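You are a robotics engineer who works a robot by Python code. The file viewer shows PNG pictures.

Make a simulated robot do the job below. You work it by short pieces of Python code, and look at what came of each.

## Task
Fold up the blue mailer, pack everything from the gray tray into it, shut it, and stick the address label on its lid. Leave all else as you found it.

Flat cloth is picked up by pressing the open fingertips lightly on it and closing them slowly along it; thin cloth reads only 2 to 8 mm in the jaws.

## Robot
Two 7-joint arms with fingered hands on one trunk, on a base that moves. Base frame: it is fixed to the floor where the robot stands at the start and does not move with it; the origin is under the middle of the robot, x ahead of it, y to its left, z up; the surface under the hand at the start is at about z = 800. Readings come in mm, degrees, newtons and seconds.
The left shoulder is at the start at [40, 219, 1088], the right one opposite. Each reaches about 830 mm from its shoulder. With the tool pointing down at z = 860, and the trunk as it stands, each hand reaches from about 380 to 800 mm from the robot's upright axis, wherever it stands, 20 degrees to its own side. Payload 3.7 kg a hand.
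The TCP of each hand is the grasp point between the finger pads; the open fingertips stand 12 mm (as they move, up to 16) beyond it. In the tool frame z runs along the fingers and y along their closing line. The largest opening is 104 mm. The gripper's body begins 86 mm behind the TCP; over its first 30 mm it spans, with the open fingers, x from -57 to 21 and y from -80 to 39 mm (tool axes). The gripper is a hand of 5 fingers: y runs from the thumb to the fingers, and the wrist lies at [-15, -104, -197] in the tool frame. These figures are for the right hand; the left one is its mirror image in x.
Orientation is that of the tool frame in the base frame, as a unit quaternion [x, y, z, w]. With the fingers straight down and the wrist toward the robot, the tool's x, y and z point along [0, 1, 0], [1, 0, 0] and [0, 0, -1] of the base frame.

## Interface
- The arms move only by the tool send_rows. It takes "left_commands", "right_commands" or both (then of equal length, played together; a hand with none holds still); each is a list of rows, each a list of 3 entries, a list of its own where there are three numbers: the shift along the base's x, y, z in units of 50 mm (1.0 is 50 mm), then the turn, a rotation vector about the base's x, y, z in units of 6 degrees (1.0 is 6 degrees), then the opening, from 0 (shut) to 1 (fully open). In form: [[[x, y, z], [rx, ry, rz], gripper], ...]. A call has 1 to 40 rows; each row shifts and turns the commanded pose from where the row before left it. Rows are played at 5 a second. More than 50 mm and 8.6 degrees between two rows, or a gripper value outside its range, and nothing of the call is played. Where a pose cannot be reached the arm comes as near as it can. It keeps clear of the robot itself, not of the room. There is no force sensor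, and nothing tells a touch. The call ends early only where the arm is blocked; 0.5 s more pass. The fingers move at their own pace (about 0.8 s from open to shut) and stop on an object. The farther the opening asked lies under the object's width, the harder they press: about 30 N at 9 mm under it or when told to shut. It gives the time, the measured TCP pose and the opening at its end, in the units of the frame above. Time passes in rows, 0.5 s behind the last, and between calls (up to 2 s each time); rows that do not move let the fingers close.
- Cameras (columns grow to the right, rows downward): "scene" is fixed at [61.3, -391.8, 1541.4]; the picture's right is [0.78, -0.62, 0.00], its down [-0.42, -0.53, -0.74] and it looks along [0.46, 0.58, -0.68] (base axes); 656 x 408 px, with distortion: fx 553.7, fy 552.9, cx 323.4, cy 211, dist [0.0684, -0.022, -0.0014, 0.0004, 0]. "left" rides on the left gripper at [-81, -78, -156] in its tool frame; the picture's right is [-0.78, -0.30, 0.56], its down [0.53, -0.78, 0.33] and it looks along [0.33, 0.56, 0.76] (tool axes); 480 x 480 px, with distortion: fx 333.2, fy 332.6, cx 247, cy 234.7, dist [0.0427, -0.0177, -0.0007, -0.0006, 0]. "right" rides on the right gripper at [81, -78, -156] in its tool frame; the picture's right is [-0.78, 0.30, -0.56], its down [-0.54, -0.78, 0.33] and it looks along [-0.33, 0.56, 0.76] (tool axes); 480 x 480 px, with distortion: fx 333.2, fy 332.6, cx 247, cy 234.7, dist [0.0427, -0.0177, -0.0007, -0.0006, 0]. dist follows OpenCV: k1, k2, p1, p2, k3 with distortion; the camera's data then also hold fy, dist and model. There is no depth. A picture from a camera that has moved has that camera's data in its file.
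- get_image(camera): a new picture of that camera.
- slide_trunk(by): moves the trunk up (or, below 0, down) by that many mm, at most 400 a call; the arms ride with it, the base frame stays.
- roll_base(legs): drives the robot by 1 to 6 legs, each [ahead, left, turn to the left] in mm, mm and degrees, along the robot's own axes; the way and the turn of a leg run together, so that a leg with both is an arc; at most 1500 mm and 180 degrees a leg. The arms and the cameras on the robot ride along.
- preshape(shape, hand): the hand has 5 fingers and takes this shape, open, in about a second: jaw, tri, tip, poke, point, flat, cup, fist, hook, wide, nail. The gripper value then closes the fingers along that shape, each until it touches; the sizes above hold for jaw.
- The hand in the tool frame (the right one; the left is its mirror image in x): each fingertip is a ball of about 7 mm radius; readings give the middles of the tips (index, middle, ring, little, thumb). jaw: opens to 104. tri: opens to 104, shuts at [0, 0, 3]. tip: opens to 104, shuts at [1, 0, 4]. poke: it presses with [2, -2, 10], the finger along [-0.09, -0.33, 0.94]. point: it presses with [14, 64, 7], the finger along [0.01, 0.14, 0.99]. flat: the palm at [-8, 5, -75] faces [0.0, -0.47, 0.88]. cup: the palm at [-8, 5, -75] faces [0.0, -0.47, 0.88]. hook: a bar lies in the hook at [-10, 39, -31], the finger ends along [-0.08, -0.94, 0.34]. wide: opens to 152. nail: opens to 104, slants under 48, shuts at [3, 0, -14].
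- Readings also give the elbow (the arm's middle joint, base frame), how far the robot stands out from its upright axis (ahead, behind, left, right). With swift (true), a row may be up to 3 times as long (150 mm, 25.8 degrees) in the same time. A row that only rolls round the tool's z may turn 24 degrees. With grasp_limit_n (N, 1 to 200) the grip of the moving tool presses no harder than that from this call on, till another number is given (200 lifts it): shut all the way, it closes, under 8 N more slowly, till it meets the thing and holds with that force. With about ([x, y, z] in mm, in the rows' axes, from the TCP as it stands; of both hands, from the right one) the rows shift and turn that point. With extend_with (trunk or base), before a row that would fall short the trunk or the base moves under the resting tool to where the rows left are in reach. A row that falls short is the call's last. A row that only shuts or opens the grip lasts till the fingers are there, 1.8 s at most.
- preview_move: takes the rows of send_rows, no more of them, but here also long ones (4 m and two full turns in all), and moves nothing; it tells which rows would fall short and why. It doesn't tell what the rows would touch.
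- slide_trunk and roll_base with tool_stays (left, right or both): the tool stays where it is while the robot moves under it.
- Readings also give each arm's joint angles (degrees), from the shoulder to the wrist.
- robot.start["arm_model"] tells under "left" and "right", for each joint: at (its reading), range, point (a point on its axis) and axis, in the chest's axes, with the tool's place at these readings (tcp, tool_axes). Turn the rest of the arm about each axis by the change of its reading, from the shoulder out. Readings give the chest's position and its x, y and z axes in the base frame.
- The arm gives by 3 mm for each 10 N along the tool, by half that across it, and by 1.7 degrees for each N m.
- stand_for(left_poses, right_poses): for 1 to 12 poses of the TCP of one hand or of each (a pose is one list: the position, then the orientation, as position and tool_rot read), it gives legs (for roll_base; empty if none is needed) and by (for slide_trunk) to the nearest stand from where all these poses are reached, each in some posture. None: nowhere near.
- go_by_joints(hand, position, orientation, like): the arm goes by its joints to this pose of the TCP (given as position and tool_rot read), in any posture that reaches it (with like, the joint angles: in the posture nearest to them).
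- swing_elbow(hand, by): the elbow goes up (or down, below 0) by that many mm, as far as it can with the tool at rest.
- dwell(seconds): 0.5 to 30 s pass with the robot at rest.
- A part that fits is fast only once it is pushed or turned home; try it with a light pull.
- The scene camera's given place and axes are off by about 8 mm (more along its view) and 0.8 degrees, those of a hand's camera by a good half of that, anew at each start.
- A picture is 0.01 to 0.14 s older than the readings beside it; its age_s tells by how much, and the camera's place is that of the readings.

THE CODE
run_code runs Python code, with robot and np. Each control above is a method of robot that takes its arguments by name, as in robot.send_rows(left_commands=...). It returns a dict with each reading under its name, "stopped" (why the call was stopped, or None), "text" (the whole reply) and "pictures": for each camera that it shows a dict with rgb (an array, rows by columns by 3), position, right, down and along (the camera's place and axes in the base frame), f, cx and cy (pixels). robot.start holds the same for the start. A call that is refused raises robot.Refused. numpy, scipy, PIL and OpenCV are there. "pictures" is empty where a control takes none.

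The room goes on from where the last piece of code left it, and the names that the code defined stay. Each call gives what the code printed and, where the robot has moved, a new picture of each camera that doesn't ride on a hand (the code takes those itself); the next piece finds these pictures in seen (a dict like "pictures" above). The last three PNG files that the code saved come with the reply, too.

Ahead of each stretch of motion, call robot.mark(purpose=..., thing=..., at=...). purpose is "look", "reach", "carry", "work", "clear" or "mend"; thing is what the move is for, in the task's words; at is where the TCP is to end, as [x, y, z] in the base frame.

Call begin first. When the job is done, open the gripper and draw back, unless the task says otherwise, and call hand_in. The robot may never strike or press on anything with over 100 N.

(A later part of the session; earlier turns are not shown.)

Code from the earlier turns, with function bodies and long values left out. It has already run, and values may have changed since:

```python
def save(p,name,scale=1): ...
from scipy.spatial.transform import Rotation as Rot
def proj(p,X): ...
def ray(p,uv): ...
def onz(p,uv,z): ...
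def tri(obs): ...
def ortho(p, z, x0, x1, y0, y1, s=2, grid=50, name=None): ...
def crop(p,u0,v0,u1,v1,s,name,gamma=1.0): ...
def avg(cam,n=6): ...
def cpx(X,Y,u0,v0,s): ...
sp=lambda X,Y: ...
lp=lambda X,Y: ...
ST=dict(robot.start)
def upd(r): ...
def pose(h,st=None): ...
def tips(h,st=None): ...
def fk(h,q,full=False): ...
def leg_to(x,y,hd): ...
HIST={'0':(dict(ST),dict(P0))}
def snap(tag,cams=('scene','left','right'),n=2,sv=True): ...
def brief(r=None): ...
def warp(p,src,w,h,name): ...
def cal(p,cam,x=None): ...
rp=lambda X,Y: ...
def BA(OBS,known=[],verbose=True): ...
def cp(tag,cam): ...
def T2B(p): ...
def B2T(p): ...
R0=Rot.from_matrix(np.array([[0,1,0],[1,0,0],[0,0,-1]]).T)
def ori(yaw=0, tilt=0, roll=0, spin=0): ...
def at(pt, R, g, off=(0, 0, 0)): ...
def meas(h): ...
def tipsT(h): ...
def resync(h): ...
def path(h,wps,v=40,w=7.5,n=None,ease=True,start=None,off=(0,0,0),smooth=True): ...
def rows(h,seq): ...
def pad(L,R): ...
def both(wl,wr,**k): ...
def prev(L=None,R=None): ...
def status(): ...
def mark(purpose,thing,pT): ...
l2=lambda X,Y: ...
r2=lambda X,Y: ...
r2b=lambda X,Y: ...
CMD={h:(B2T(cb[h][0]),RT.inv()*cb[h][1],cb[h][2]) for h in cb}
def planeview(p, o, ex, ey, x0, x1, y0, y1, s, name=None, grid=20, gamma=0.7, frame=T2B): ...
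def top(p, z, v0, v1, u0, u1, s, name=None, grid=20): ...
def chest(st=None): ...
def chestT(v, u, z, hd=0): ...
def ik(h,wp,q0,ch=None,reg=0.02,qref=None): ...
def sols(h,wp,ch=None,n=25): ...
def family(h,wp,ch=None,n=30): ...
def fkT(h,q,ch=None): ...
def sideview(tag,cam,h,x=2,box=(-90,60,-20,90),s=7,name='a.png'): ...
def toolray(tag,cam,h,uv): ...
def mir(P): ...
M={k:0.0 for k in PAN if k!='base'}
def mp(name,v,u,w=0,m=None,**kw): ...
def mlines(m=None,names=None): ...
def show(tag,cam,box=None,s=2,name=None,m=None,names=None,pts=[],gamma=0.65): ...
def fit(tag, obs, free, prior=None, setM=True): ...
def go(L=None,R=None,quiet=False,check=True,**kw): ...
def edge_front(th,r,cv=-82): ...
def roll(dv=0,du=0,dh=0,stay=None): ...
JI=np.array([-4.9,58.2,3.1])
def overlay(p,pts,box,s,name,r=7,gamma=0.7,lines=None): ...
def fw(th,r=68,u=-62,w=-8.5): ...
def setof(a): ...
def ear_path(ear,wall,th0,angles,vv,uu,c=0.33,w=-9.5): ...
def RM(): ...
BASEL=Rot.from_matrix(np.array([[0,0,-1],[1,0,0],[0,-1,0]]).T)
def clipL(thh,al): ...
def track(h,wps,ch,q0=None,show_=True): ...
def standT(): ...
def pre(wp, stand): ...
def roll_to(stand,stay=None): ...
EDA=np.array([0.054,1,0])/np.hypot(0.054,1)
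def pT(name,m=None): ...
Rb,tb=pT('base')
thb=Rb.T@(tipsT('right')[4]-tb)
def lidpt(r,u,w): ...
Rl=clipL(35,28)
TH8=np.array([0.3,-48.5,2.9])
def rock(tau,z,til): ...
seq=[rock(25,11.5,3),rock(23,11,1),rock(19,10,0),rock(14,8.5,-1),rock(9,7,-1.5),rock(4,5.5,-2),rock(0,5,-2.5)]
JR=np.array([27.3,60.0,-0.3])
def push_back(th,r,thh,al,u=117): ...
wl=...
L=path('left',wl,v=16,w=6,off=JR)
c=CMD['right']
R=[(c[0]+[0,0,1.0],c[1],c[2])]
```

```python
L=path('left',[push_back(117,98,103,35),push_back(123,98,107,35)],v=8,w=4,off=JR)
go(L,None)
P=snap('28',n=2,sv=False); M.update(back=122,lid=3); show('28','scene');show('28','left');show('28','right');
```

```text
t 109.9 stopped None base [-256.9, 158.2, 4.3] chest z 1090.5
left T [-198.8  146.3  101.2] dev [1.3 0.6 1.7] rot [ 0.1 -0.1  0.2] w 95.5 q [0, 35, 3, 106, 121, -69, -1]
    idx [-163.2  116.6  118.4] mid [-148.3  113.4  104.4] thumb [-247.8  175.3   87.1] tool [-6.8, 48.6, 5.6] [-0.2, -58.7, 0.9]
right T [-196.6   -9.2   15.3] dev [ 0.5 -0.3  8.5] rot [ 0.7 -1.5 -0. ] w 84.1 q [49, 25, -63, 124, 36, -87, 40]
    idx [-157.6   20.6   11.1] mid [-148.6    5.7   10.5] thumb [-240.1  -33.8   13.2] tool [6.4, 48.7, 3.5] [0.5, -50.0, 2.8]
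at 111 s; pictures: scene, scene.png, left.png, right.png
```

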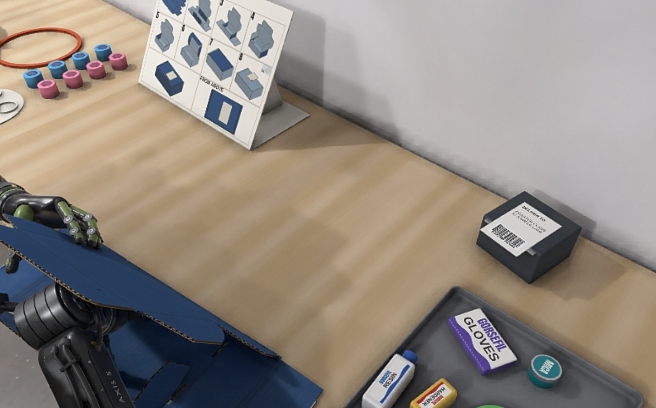

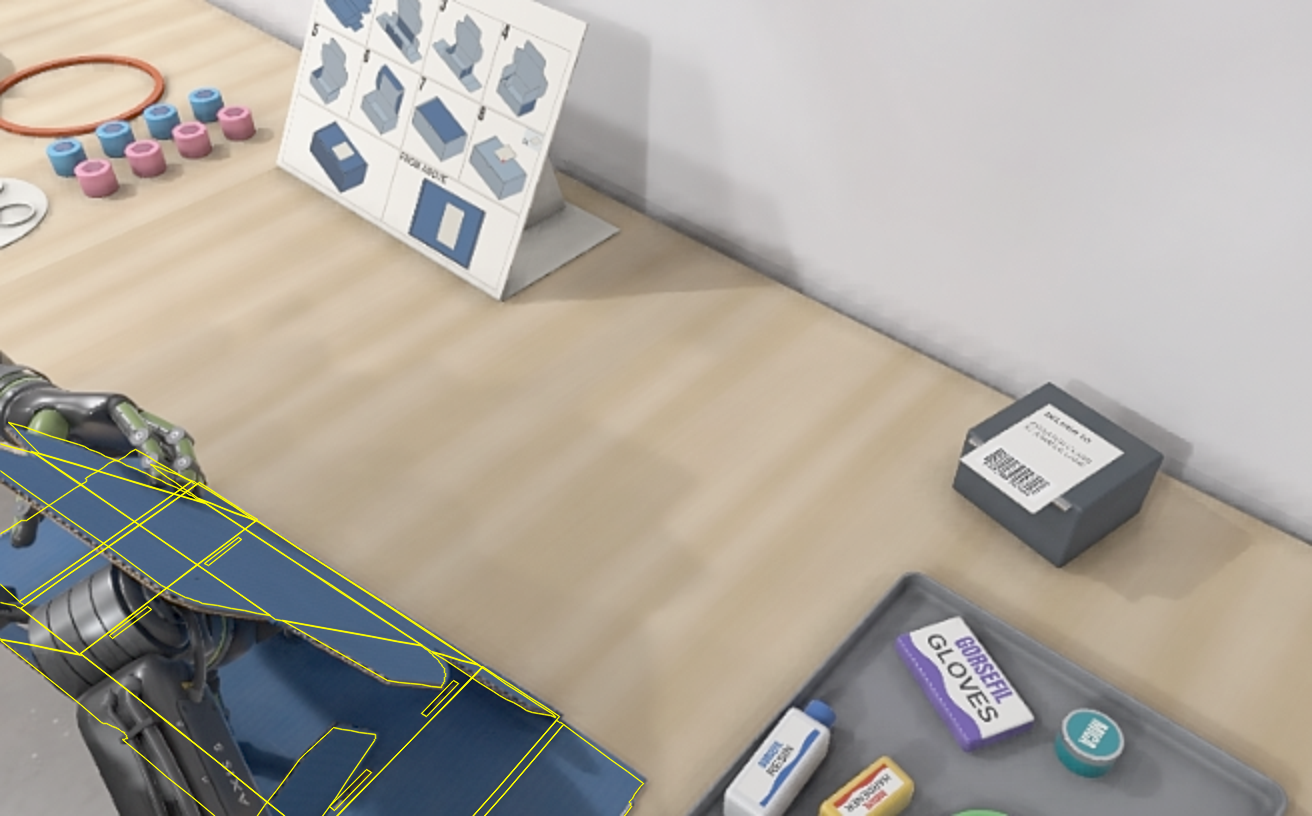

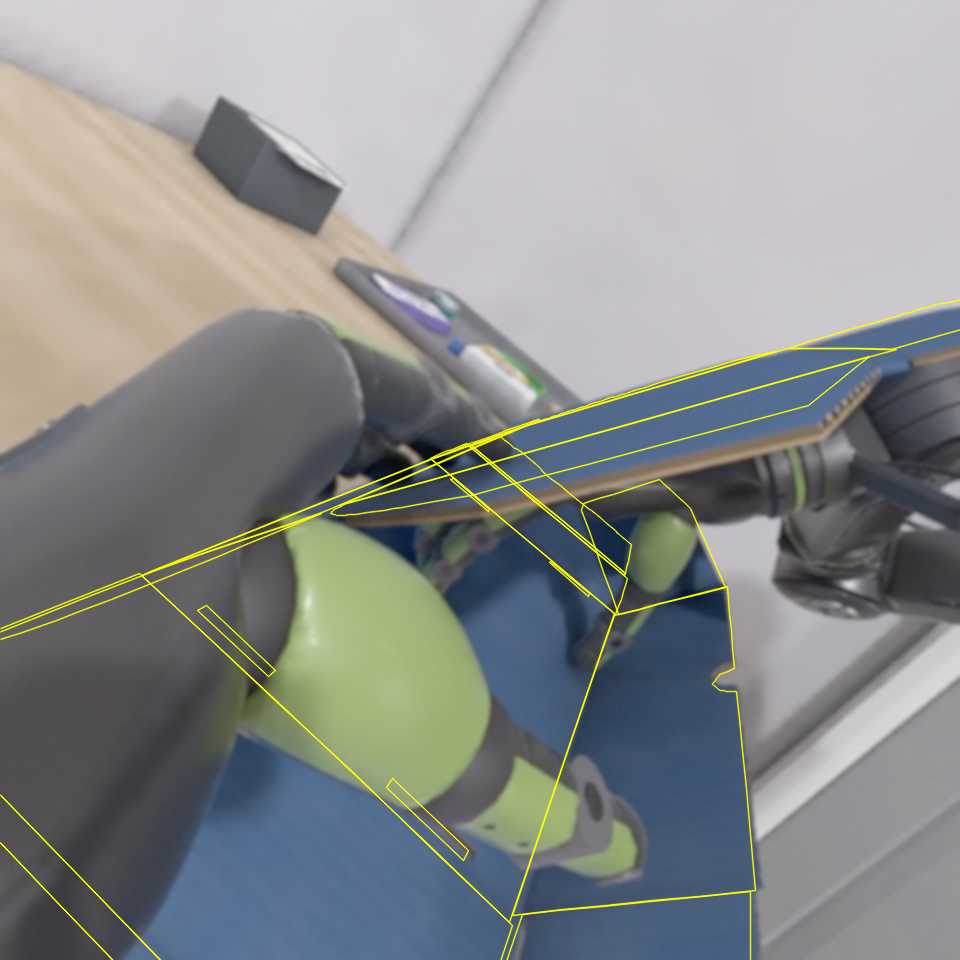

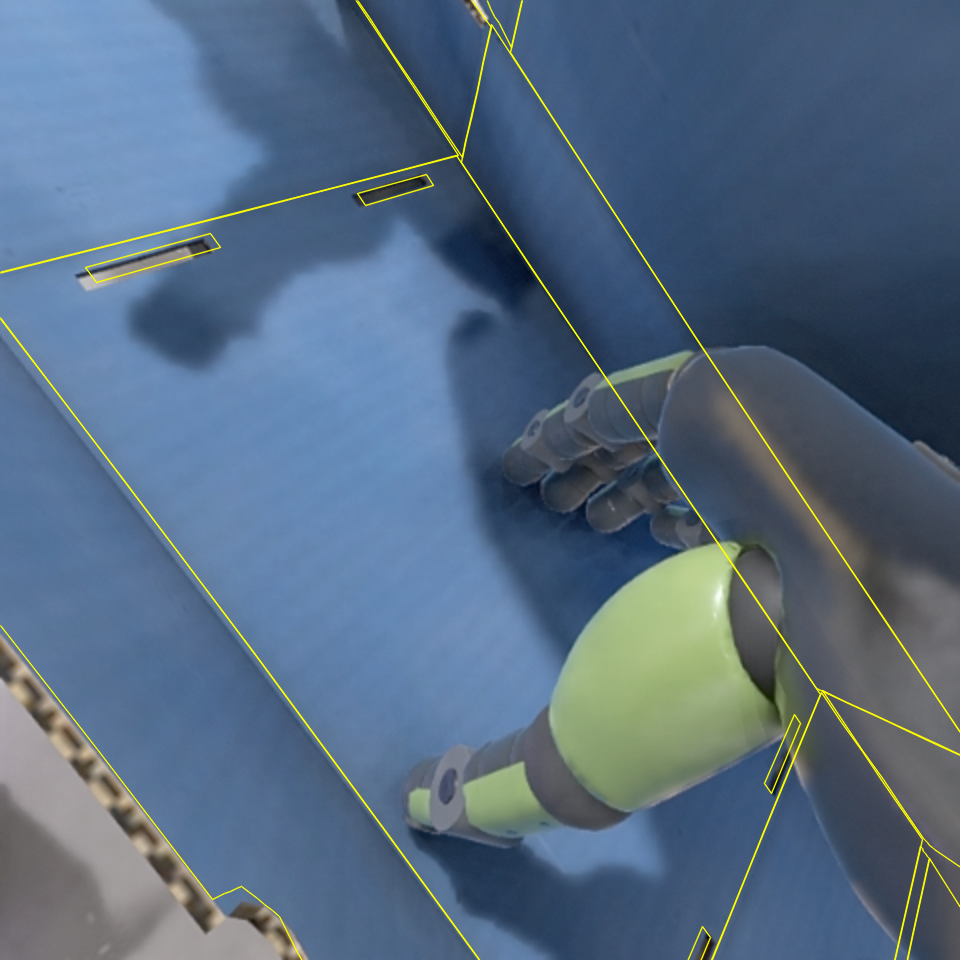

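```python
go([push_back(127,97,109,35)],None)
upd(robot.dwell(seconds=30))
P=snap('29',n=2,sv=False); M.update(back=127,lid=0); show('29','scene',name='a.png')
mark('clear','blue mailer back wall',[-100,160,110])
L=path('left',[push_back(110,98,97,35),push_back(90,99,80,35),push_back(72,104,64,35)],v=18,w=6,off=JR)
go(L,None)
P=snap('30',n=2,sv=False); M.update(back=80,lid=0); show('30','scene');show('30','left');
```

```text
t 113.5 stopped None base [-256.8, 158.2, 4.3] chest z 1090.5
left T [-203.8  147.8   96.9] dev [2.  2.6 3.6] rot [-0.2 -0.3  0.2] w 97.7 q [-1, 35, 4, 107, 121, -69, -3]
    idx [-160.5  116.5  117.6] mid [-152.8  113.9  101.9] thumb [-252.2  176.8   80.9] tool [-6.0, 56.9, 2.7] [-0.2, -58.7, 0.9]
right T [-196.6   -9.2   15.1] dev [ 0.4 -0.3  8.3] rot [ 0.8 -1.7 -0. ] w 84.3 q [49, 25, -63, 124, 36, -87, 40]
    idx [-157.7   20.6   11. ] mid [-148.7    5.8   10.5] thumb [-240.2  -33.8   12.9] tool [6.4, 48.7, 3.5] [0.5, -50.0, 2.8]
t 147.6 stopped None base [-256.9, 158.2, 4.3] chest z 1090.5
left T [-90.  153.7 144.5] dev [ 1.2 -0.4  1.1] rot [-0.2  0.1 -0. ] w 97.8 q [23, 39, -11, 86, 126, -70, 40]
    idx [-44.3 122.3 130.2] mid [-50.5 119.4 114.5] thumb [-136.   183.3  165.9] tool [-6.0, 56.9, 2.7] [-0.2, -58.7, 0.9]
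right T [-196.    -9.    14.8] dev [ 1.  -0.1  8. ] rot [ 0.8 -1.6 -0. ] w 83.4 q [49, 25, -63, 124, 36, -87, 40]
    idx [-157.1   20.8   10.7] mid [-149.     5.7    9.4] thumb [-239.6  -33.6   12.6] tool [6.4, 48.7, 3.5] [0.5, -50.0, 2.8]
at 148 s; pictures: scene, a.png, scene.png, left.png
```

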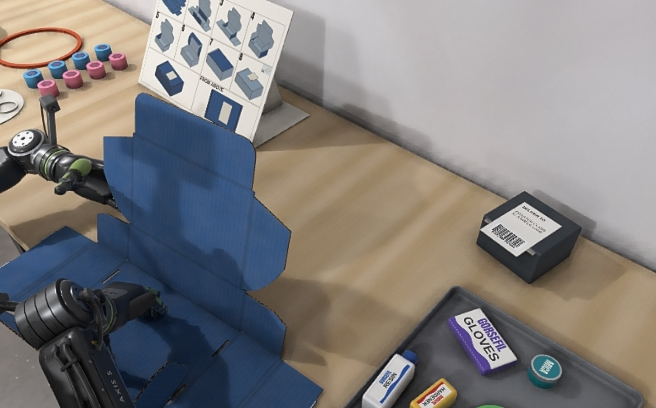

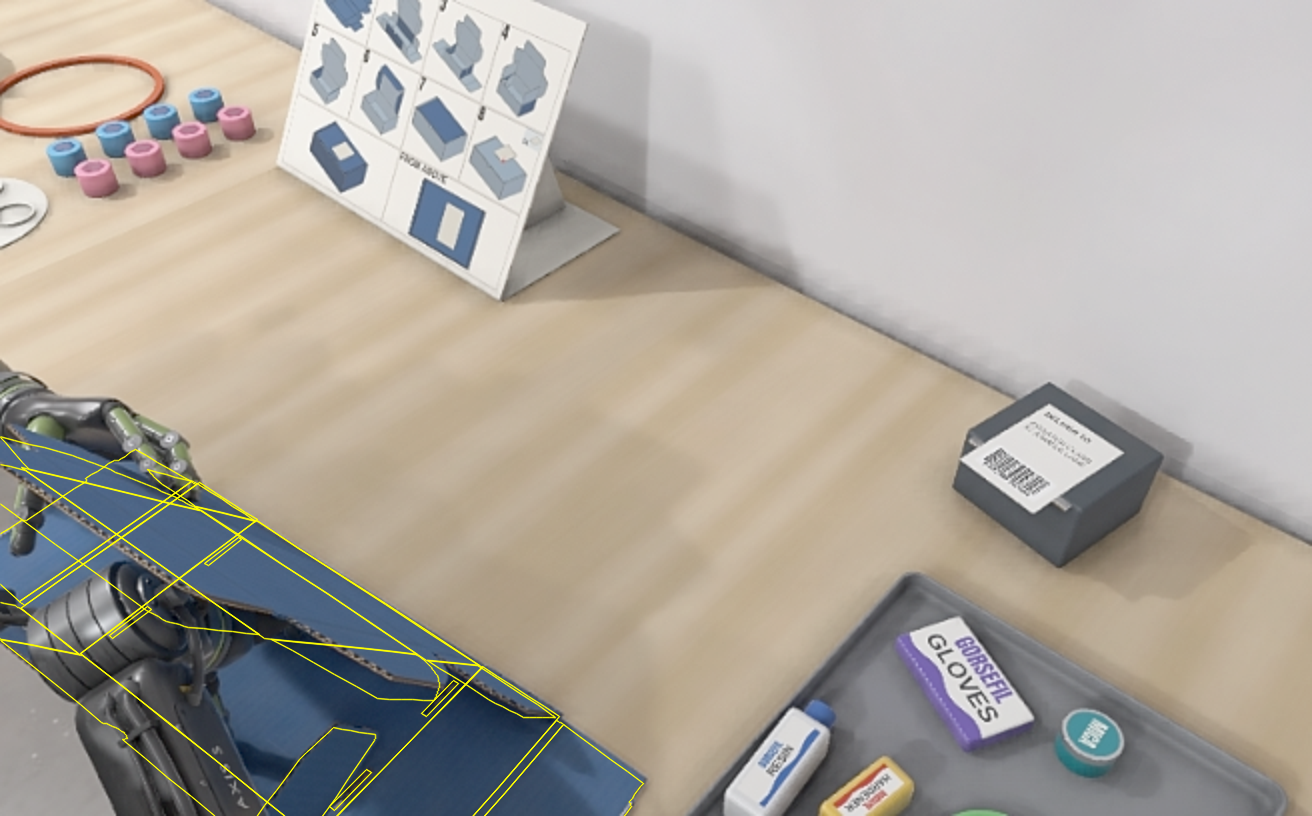

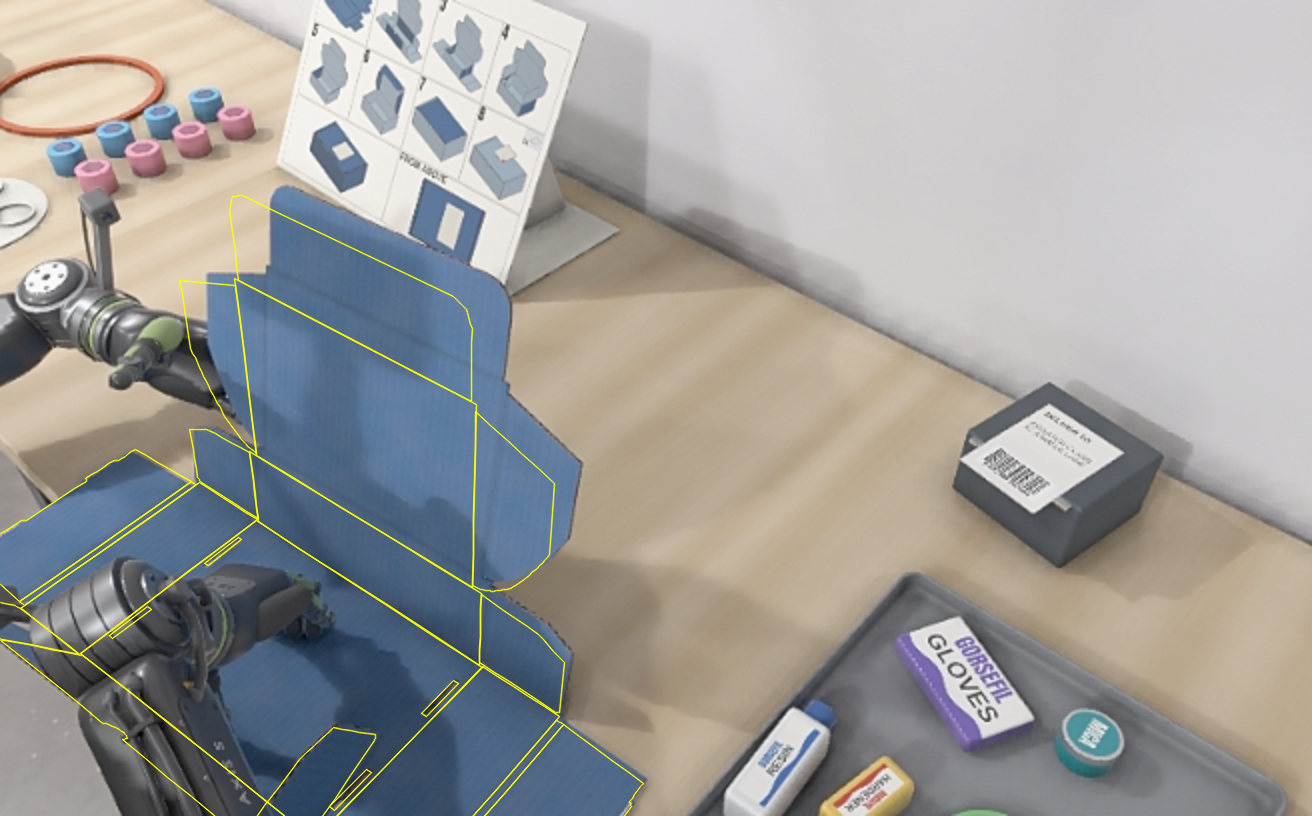

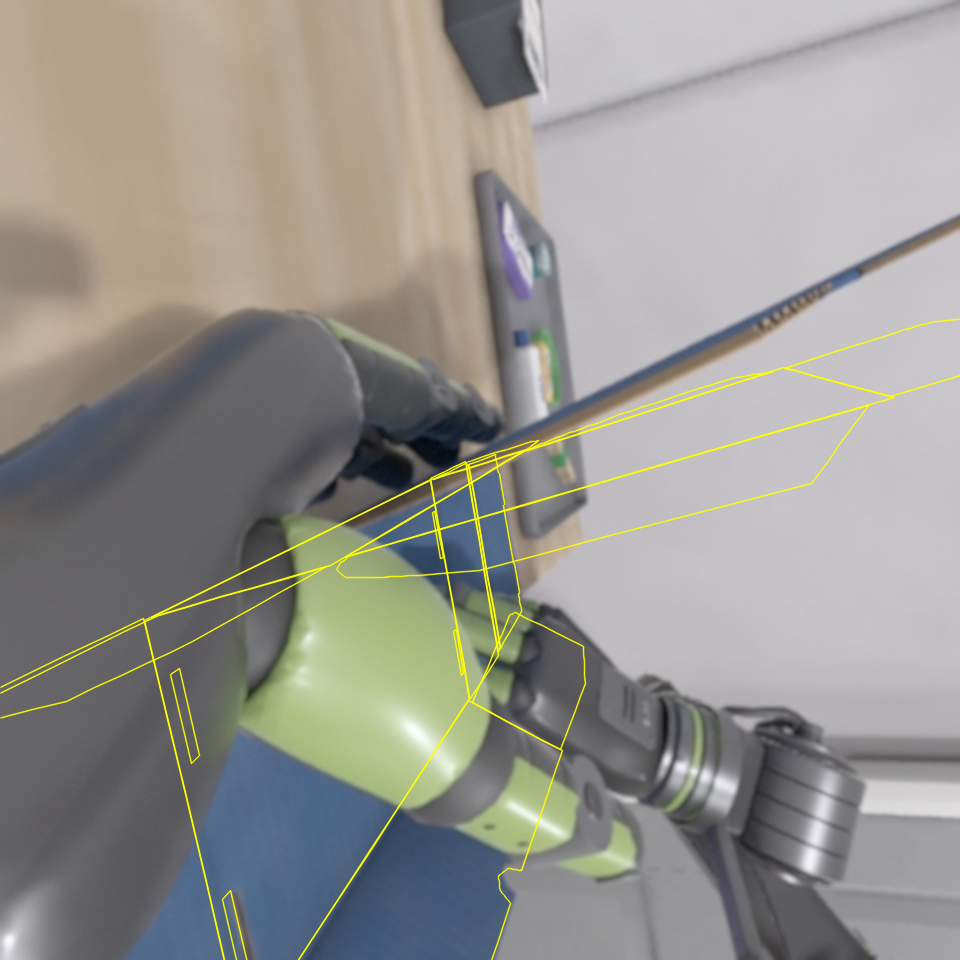

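```python
L=path('left',[push_back(58,116,52,33),push_back(44,130,42,30)],v=18,w=6,off=JR)
go(L,None)
P=snap('31',n=2,sv=False); M.update(back=58,lid=0); show('31','scene');show('31','left');
```

```text
t 152.1 stopped None base [-256.9, 158.2, 4.3] chest z 1090.7
left T [-13.3 157.4 142.2] dev [0.8 1.7 0. ] rot [-0.1  0.  -0.1] w 97.8 q [36, 38, -19, 72, 124, -71, 59]
    idx [ 25.4 129.5 110.6] mid [ 14.  126.3  98.3] thumb [-49.5 183.4 180.4] tool [-6.0, 56.9, 2.7] [-0.2, -58.7, 0.9]
right T [-196.2   -9.2   14.9] dev [ 0.8 -0.3  8.1] rot [ 0.8 -1.4 -0. ] w 83.7 q [49, 25, -63, 124, 36, -87, 40]
    idx [-157.3   20.7   10.7] mid [-148.7    5.1   10. ] thumb [-239.8  -33.8   12.9] tool [6.4, 48.7, 3.5] [0.5, -50.0, 2.8]
at 153 s; pictures: scene, scene.png, left.png
```

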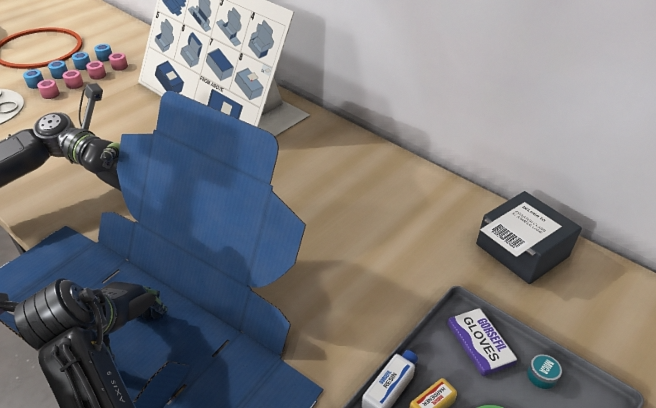

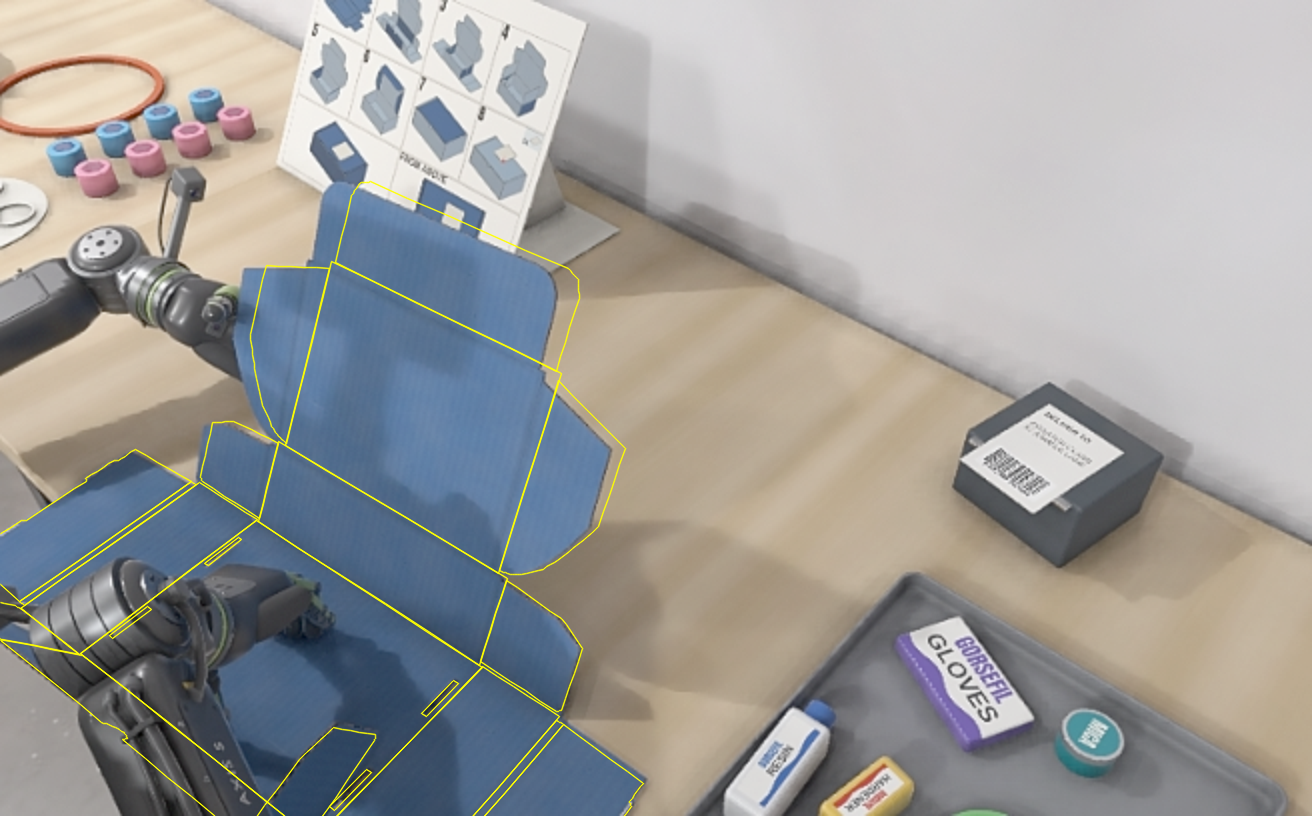

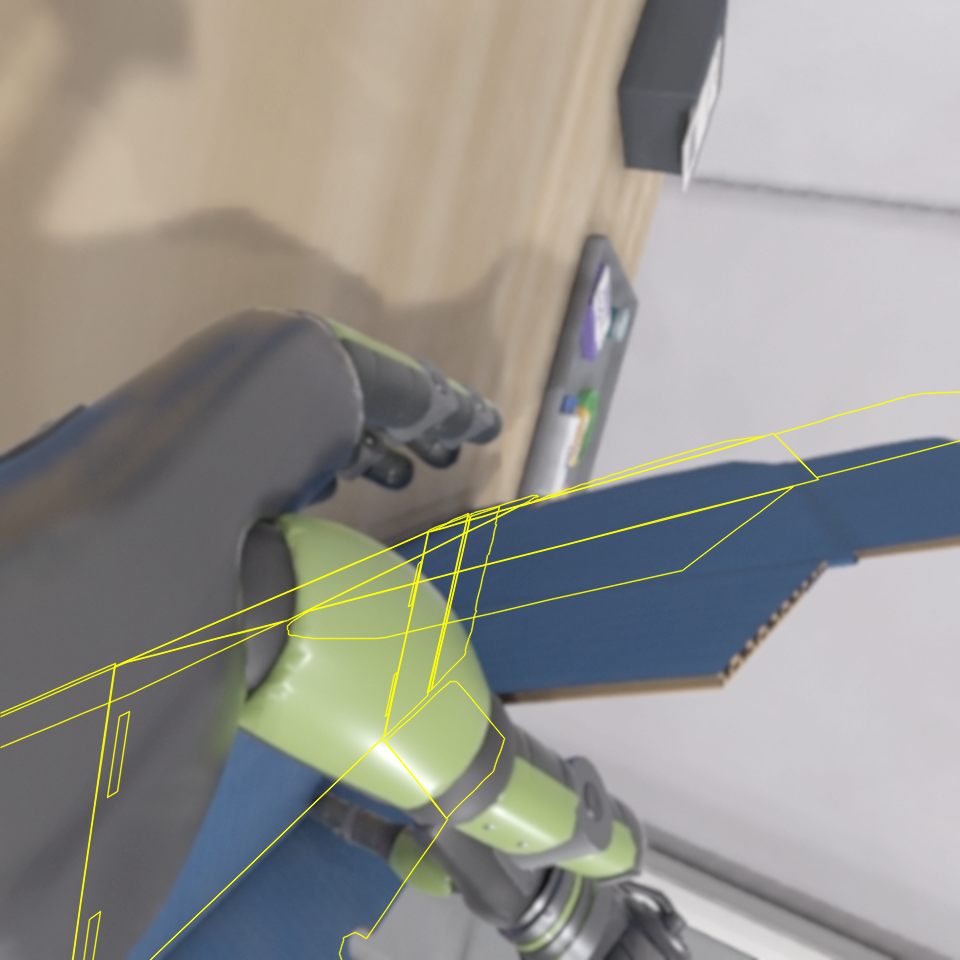

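```python
import inspect
status()
snap('32')
show('32','scene',None,2,'a.png'); show('32','left',None,2,'b.png'); show('32','right',None,2,'c.png')
```

```text
t 152.1 stopped None base [-256.9, 158.2, 4.3] chest z 1090.7
left T [-13.3 157.4 142.2] dev [0.8 1.7 0. ] rot [-0.1  0.  -0.1] w 97.8 q [36, 38, -19, 72, 124, -71, 59]
    idx [ 25.4 129.5 110.6] mid [ 14.  126.3  98.3] thumb [-49.5 183.4 180.4] tool [-6.0, 56.9, 2.7] [-0.2, -58.7, 0.9]
right T [-196.2   -9.2   14.9] dev [ 0.8 -0.3  8.1] rot [ 0.8 -1.4 -0. ] w 83.7 q [49, 25, -63, 124, 36, -87, 40]
    idx [-157.3   20.7   10.7] mid [-148.7    5.1   10. ] thumb [-239.8  -33.8   12.9] tool [6.4, 48.7, 3.5] [0.5, -50.0, 2.8]
at 155 s; pictures: a.png, b.png, c.png
```

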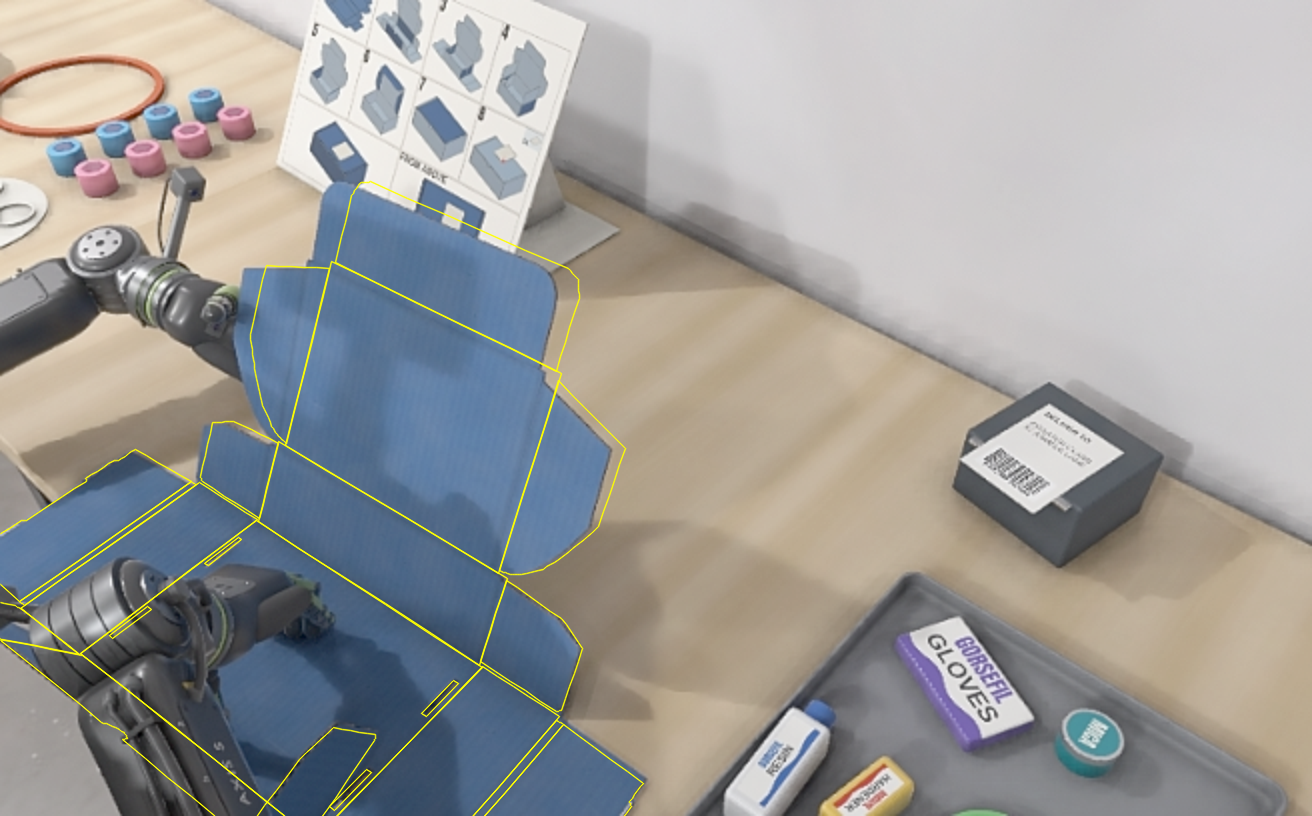

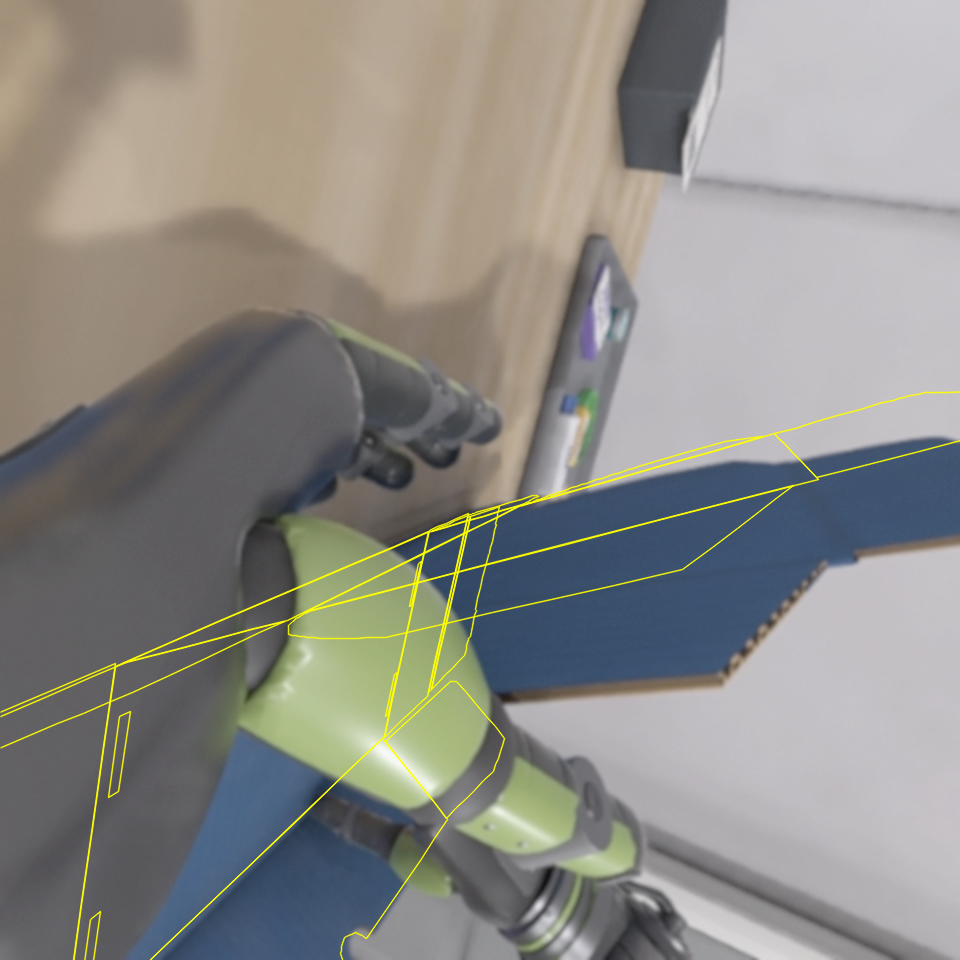

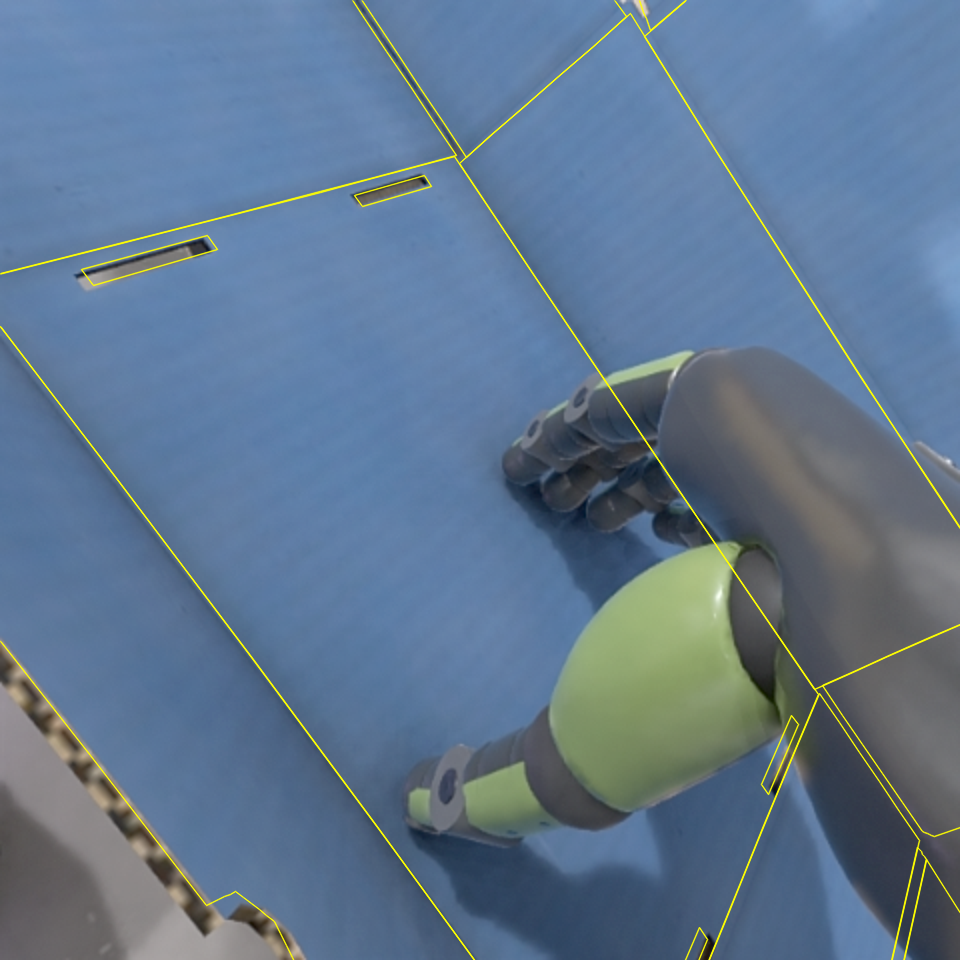

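```python
obs=[('scene','flR',301.5,-190,lp(611,450)),('scene','flR',238.5,-190,lp(592,525)),('scene','flL',301.5,190,lp(244,268)),('scene','eBR',146,-210,lp(582,648)),('scene','eBL',146,210,lp(208,423)),('scene','back',163.5,-129.5,lp(507,577)),
('left','flL',301.5,190,lp(722,682)),('left','flL',325,120.5,lp(826,563))]
fit('32',obs,['back','lid','flL','flR','eBL','eBR'])
show('32','scene',(0,60,360,408),3.5,'a.png'); show('32','left',None,2,'b.png')
print(robot.start['arm_model']['left']['range'])
print(BASEL.as_matrix().round(2), R0.as_matrix().round(2))
```

```text
{'back': 61.5, 'lid': 2.3, 'flL': 1.5, 'flR': -3.5, 'eBL': 0.2, 'eBR': -3.0} res [1.3 1.7 1.3 0.2 0.1 2.7 5.  5.8]
[[-66.0, 170.0], [-23.0, 147.0], [-147.0, 147.0], [2.0, 144.0], [-164.0, 164.0], [-115.0, 115.0], [-172.0, 172.0]]
[[ 0.  1.  0.]
 [ 0.  0. -1.]
 [-1.  0.  0.]] [[ 0.  1.  0.]
 [ 1.  0.  0.]
 [ 0.  0. -1.]]
at 155 s; pictures: a.png, b.png
```

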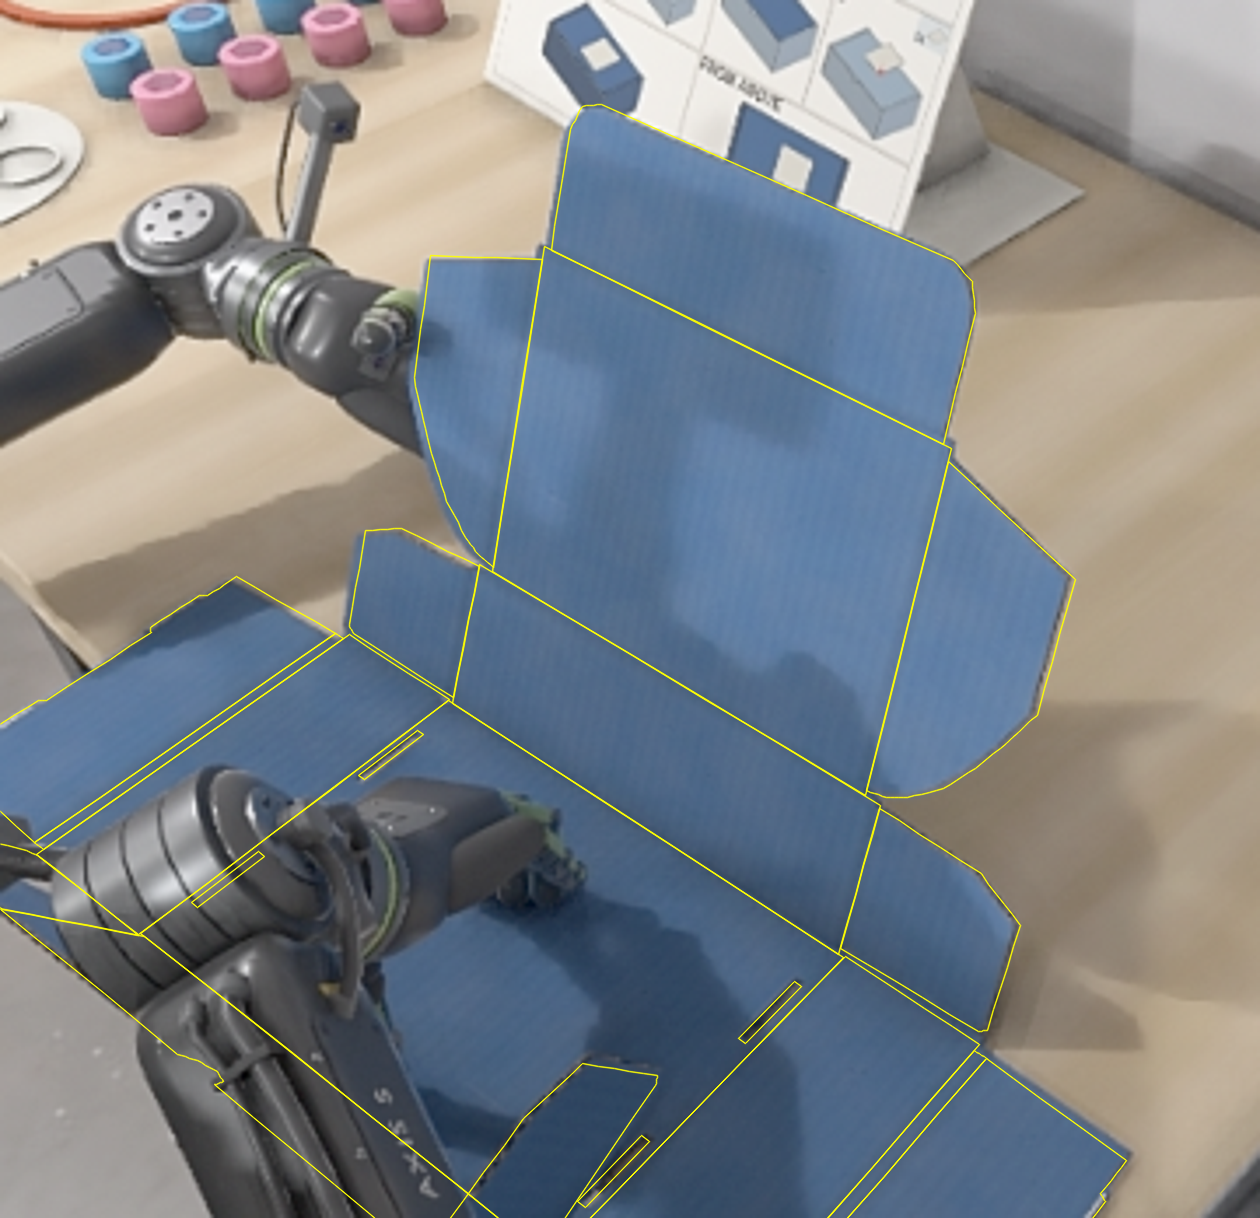

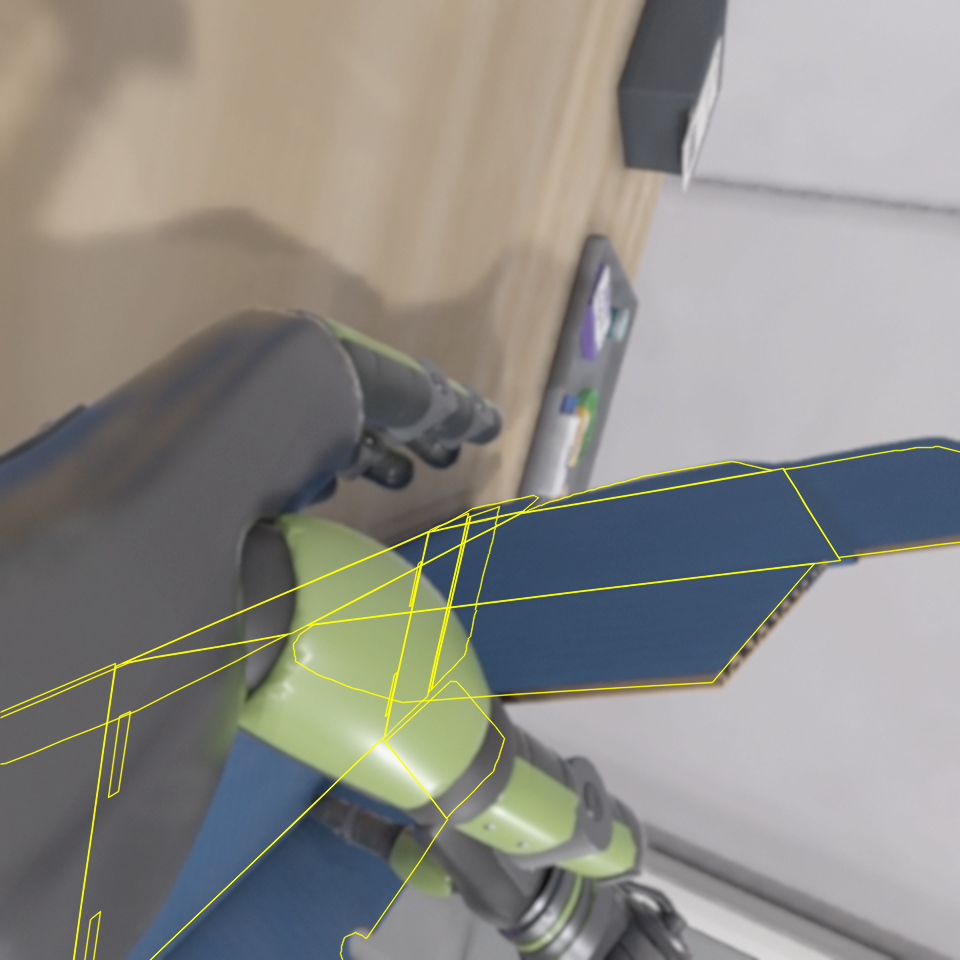

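```python
M.update(flL=0,flR=0,eBL=0,eBR=0,eFL=-8)
def Bk(v,u,z): return mp('base',v,u,z-1)
def toBk(p): return RM().inv().apply(np.array(p)-Bk(0,0,0))
def LH(yaw,pitch,roll=0): return RM()*Rot.from_euler('z',yaw,degrees=True)*Rot.from_euler('x',pitch,degrees=True)*Rot.from_euler('y',roll,degrees=True)*BASEL
BEAK=np.array([[-6,7,4],[11,7,4],[27,8,0],[0,-8,3]],float)
def touch(pn,v,u,R,g=0,gap=0,ref=(3,0,4),balls=BEAK,**kw):
    # shut hand touching the outer face of panel pn at flat (v,u)
    p=mp(pn,v,u,0,**kw); n=mp(pn,v,u,-1,**kw)-p; ref=np.array(ref,float)
    d=max((R.apply(balls-ref))@(-n))+7+1+gap
    return at(p+n*d,R,g,ref)
for k in HIST:
    s=HIST[k][0]
    print(k,s['right_gripper_width'],np.round(s['right_fingertips']).astype(int).tolist())
W=[]
for ps,(y,p_,r_) in zip([0,30,60,90,115,137],[(-15,30,20),(-8,30,20),(3,29,20),(15,28,20),(30,29,18),(42,30,15)]):
    W.append(touch('eBL',85.5+54,129.5+60,LH(y,p_,r_),eBL=ps)); print(ps,np.round(toBk(W[-1][0])))
track('left',W,None)
```

```text
0 103.9 [[6, 58, 3], [-10, 59, 4], [-28, 59, 0], [-44, 57, -19], [0, -59, 3]]
1 103.9 [[6, 58, 3], [-10, 59, 4], [-28, 59, 0], [-44, 57, -19], [0, -59, 3]]
2 103.7 [[6, 58, 3], [-10, 59, 4], [-28, 59, 0], [-44, 57, -19], [0, -59, 3]]
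3 103.3 [[-1, 58, 3], [-9, -4, -45], [-26, -7, -52], [-37, -9, -56], [0, -59, 3]]
4 37.4 [[2, 26, -15], [-9, -4, -47], [-25, -7, -55], [-37, -8, -61], [2, -28, -15]]
5 37.3 [[2, 26, -15], [-9, -4, -47], [-25, -7, -55], [-37, -8, -61], [2, -28, -14]]
6 37.3 [[2, 26, -15], [-9, -4, -47], [-25, -7, -55], [-37, -8, -61], [2, -26, -15]]
7 37.3 [[2, 26, -15], [-9, -4, -47], [-25, -7, -55], [-37, -8, -61], [0, -27, -15]]
8 37.4 [[2, 26, -15], [-9, -4, -47], [-25, -7, -55], [-37, -8, -61], [2, -28, -14]]
9 37.1 [[2, 26, -15], [-9, -4, -47], [-25, -7, -55], [-37, -8, -61], [2, -27, -15]]
10 37.1 [[2, 26, -15], [-9, -4, -47], [-25, -7, -55], [-37, -8, -61], [2, -27, -15]]
11 37.1 [[2, 26, -15], [-9, -4, -47], [-25, -7, -55], [-37, -8, -61], [2, -27, -15]]
12 38.0 [[2, 26, -15], [-9, -4, -47], [-25, -7, -55], [-37, -8, -61], [2, -27, -15]]
13 37.5 [[2, 25, -15], [-9, -4, -47], [-25, -7, -55], [-37, -8, -61], [2, -27, -15]]
14 37.3 [[1, 26, -14], [-9, -4, -47], [-25, -7, -55], [-37, -8, -61], [2, -27, -15]]
15 37.1 [[1, 26, -14], [-9, -4, -47], [-25, -7, -55], [-37, -8, -61], [1, -26, -16]]
16 36.8 [[1, 26, -14], [-9, -4, -47], [-25, -7, -55], [-37, -8, -61], [2, -26, -14]]
17 37.2 [[1, 26, -14], [-9, -4, -47], [-25, -7, -55], [-37, -8, -61], [2, -27, -15]]
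18 37.3 [[1, 26, -14], [-9, -4, -47], [-25, -7, -55], [-37, -8, -61], [0, -25, -17]]
19 36.5 [[1, 26, -14], [-9, -4, -47], [-25, -7, -55], [-37, -8, -61], [2, -26, -15]]
20 98.3 [[-1, 59, 2], [-9, -4, -47], [-24, -7, -55], [-37, -8, -61], [0, -59, 2]]
21 93.5 [[-1, 59, 2], [-9, -4, -47], [-24, -7, -55], [-37, -8, -61], [2, -54, 2]]
22 99.2 [[-1, 59, 2], [-9, -4, -47], [-24, -7, -55], [-37, -8, -61], [0, -60, 2]]
23 93.6 [[6, 58, 2], [-11, 53, 4], [-28, 53, 2], [-44, 50, -15], [0, -60, 2]]
24 65.9 [[6, 39, 5], [-10, 39, 4], [-27, 40, 0], [-43, 42, -12], [1, -40, 3]]
25 65.2 [[6, 39, 5], [-10, 39, 4], [-27, 40, 0], [-43, 42, -12], [0, -40, 4]]
26 82.6 [[6, 49, 4], [-10, 48, 2], [-28, 49, 0], [-42, 47, -14], [0, -50, 3]]
27 83.6 [[6, 49, 4], [-11, 49, 4], [-28, 49, 0], [-42, 47, -14], [0, -50, 3]]
28 84.1 [[6, 49, 4], [-11, 49, 4], [-28, 49, 0], [-41, 48, -14], [0, -50, 3]]
29 83.8 [[6, 49, 4], [-11, 49, 4], [-28, 49, 0], [-42, 48, -15], [0, -50, 3]]
30 83.4 [[6, 49, 4], [-11, 48, 5], [-28, 49, 0], [-42, 48, -15], [0, -50, 3]]
31 83.7 [[6, 49, 4], [-11, 48, 4], [-28, 49, 0], [-42, 48, -15], [0, -50, 3]]
32 83.7 [[6, 49, 4], [-11, 48, 4], [-28, 49, 0], [-42, 48, -15], [0, -50, 3]]
0 [127. 191.  45.]
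30 [ 98. 191.  61.]
60 [ 73. 174.  74.]
90 [ 59. 143.  81.]
115 [ 60. 115.  81.]
137 [69. 94. 76.]
l [ 24  59 -26 100  91 -48  49] err 0.0 margin 44 elbow [-394.  505.  141.] wrist [-133.  373.  162.]
l [ 21  70 -31 114  82 -36  70] err 0.0 margin 30 elbow [-417.  537.  188.] wrist [-183.  361.  178.]
l [  3  56  -8 128  54 -52  93] err 0.0 margin 16 elbow [-452.  508.  114.] wrist [-237.  322.  189.]
l [  2  32  -5 138  30 -73  99] err 0.0 margin 6 elbow [-463.  414.   23.] wrist [-277.  264.  193.]
l [  3  11 -13 140  -1 -85  99] err 0.0 margin 4 elbow [-472.  302.  -19.] wrist [-300.  192.  192.]
l [  4   0 -22 136 -24 -86 102] err 0.0 margin 8 elbow [-478.  241.  -24.] wrist [-303.  133.  185.]
at 155 s; pictures: none, as the robot has not moved
```

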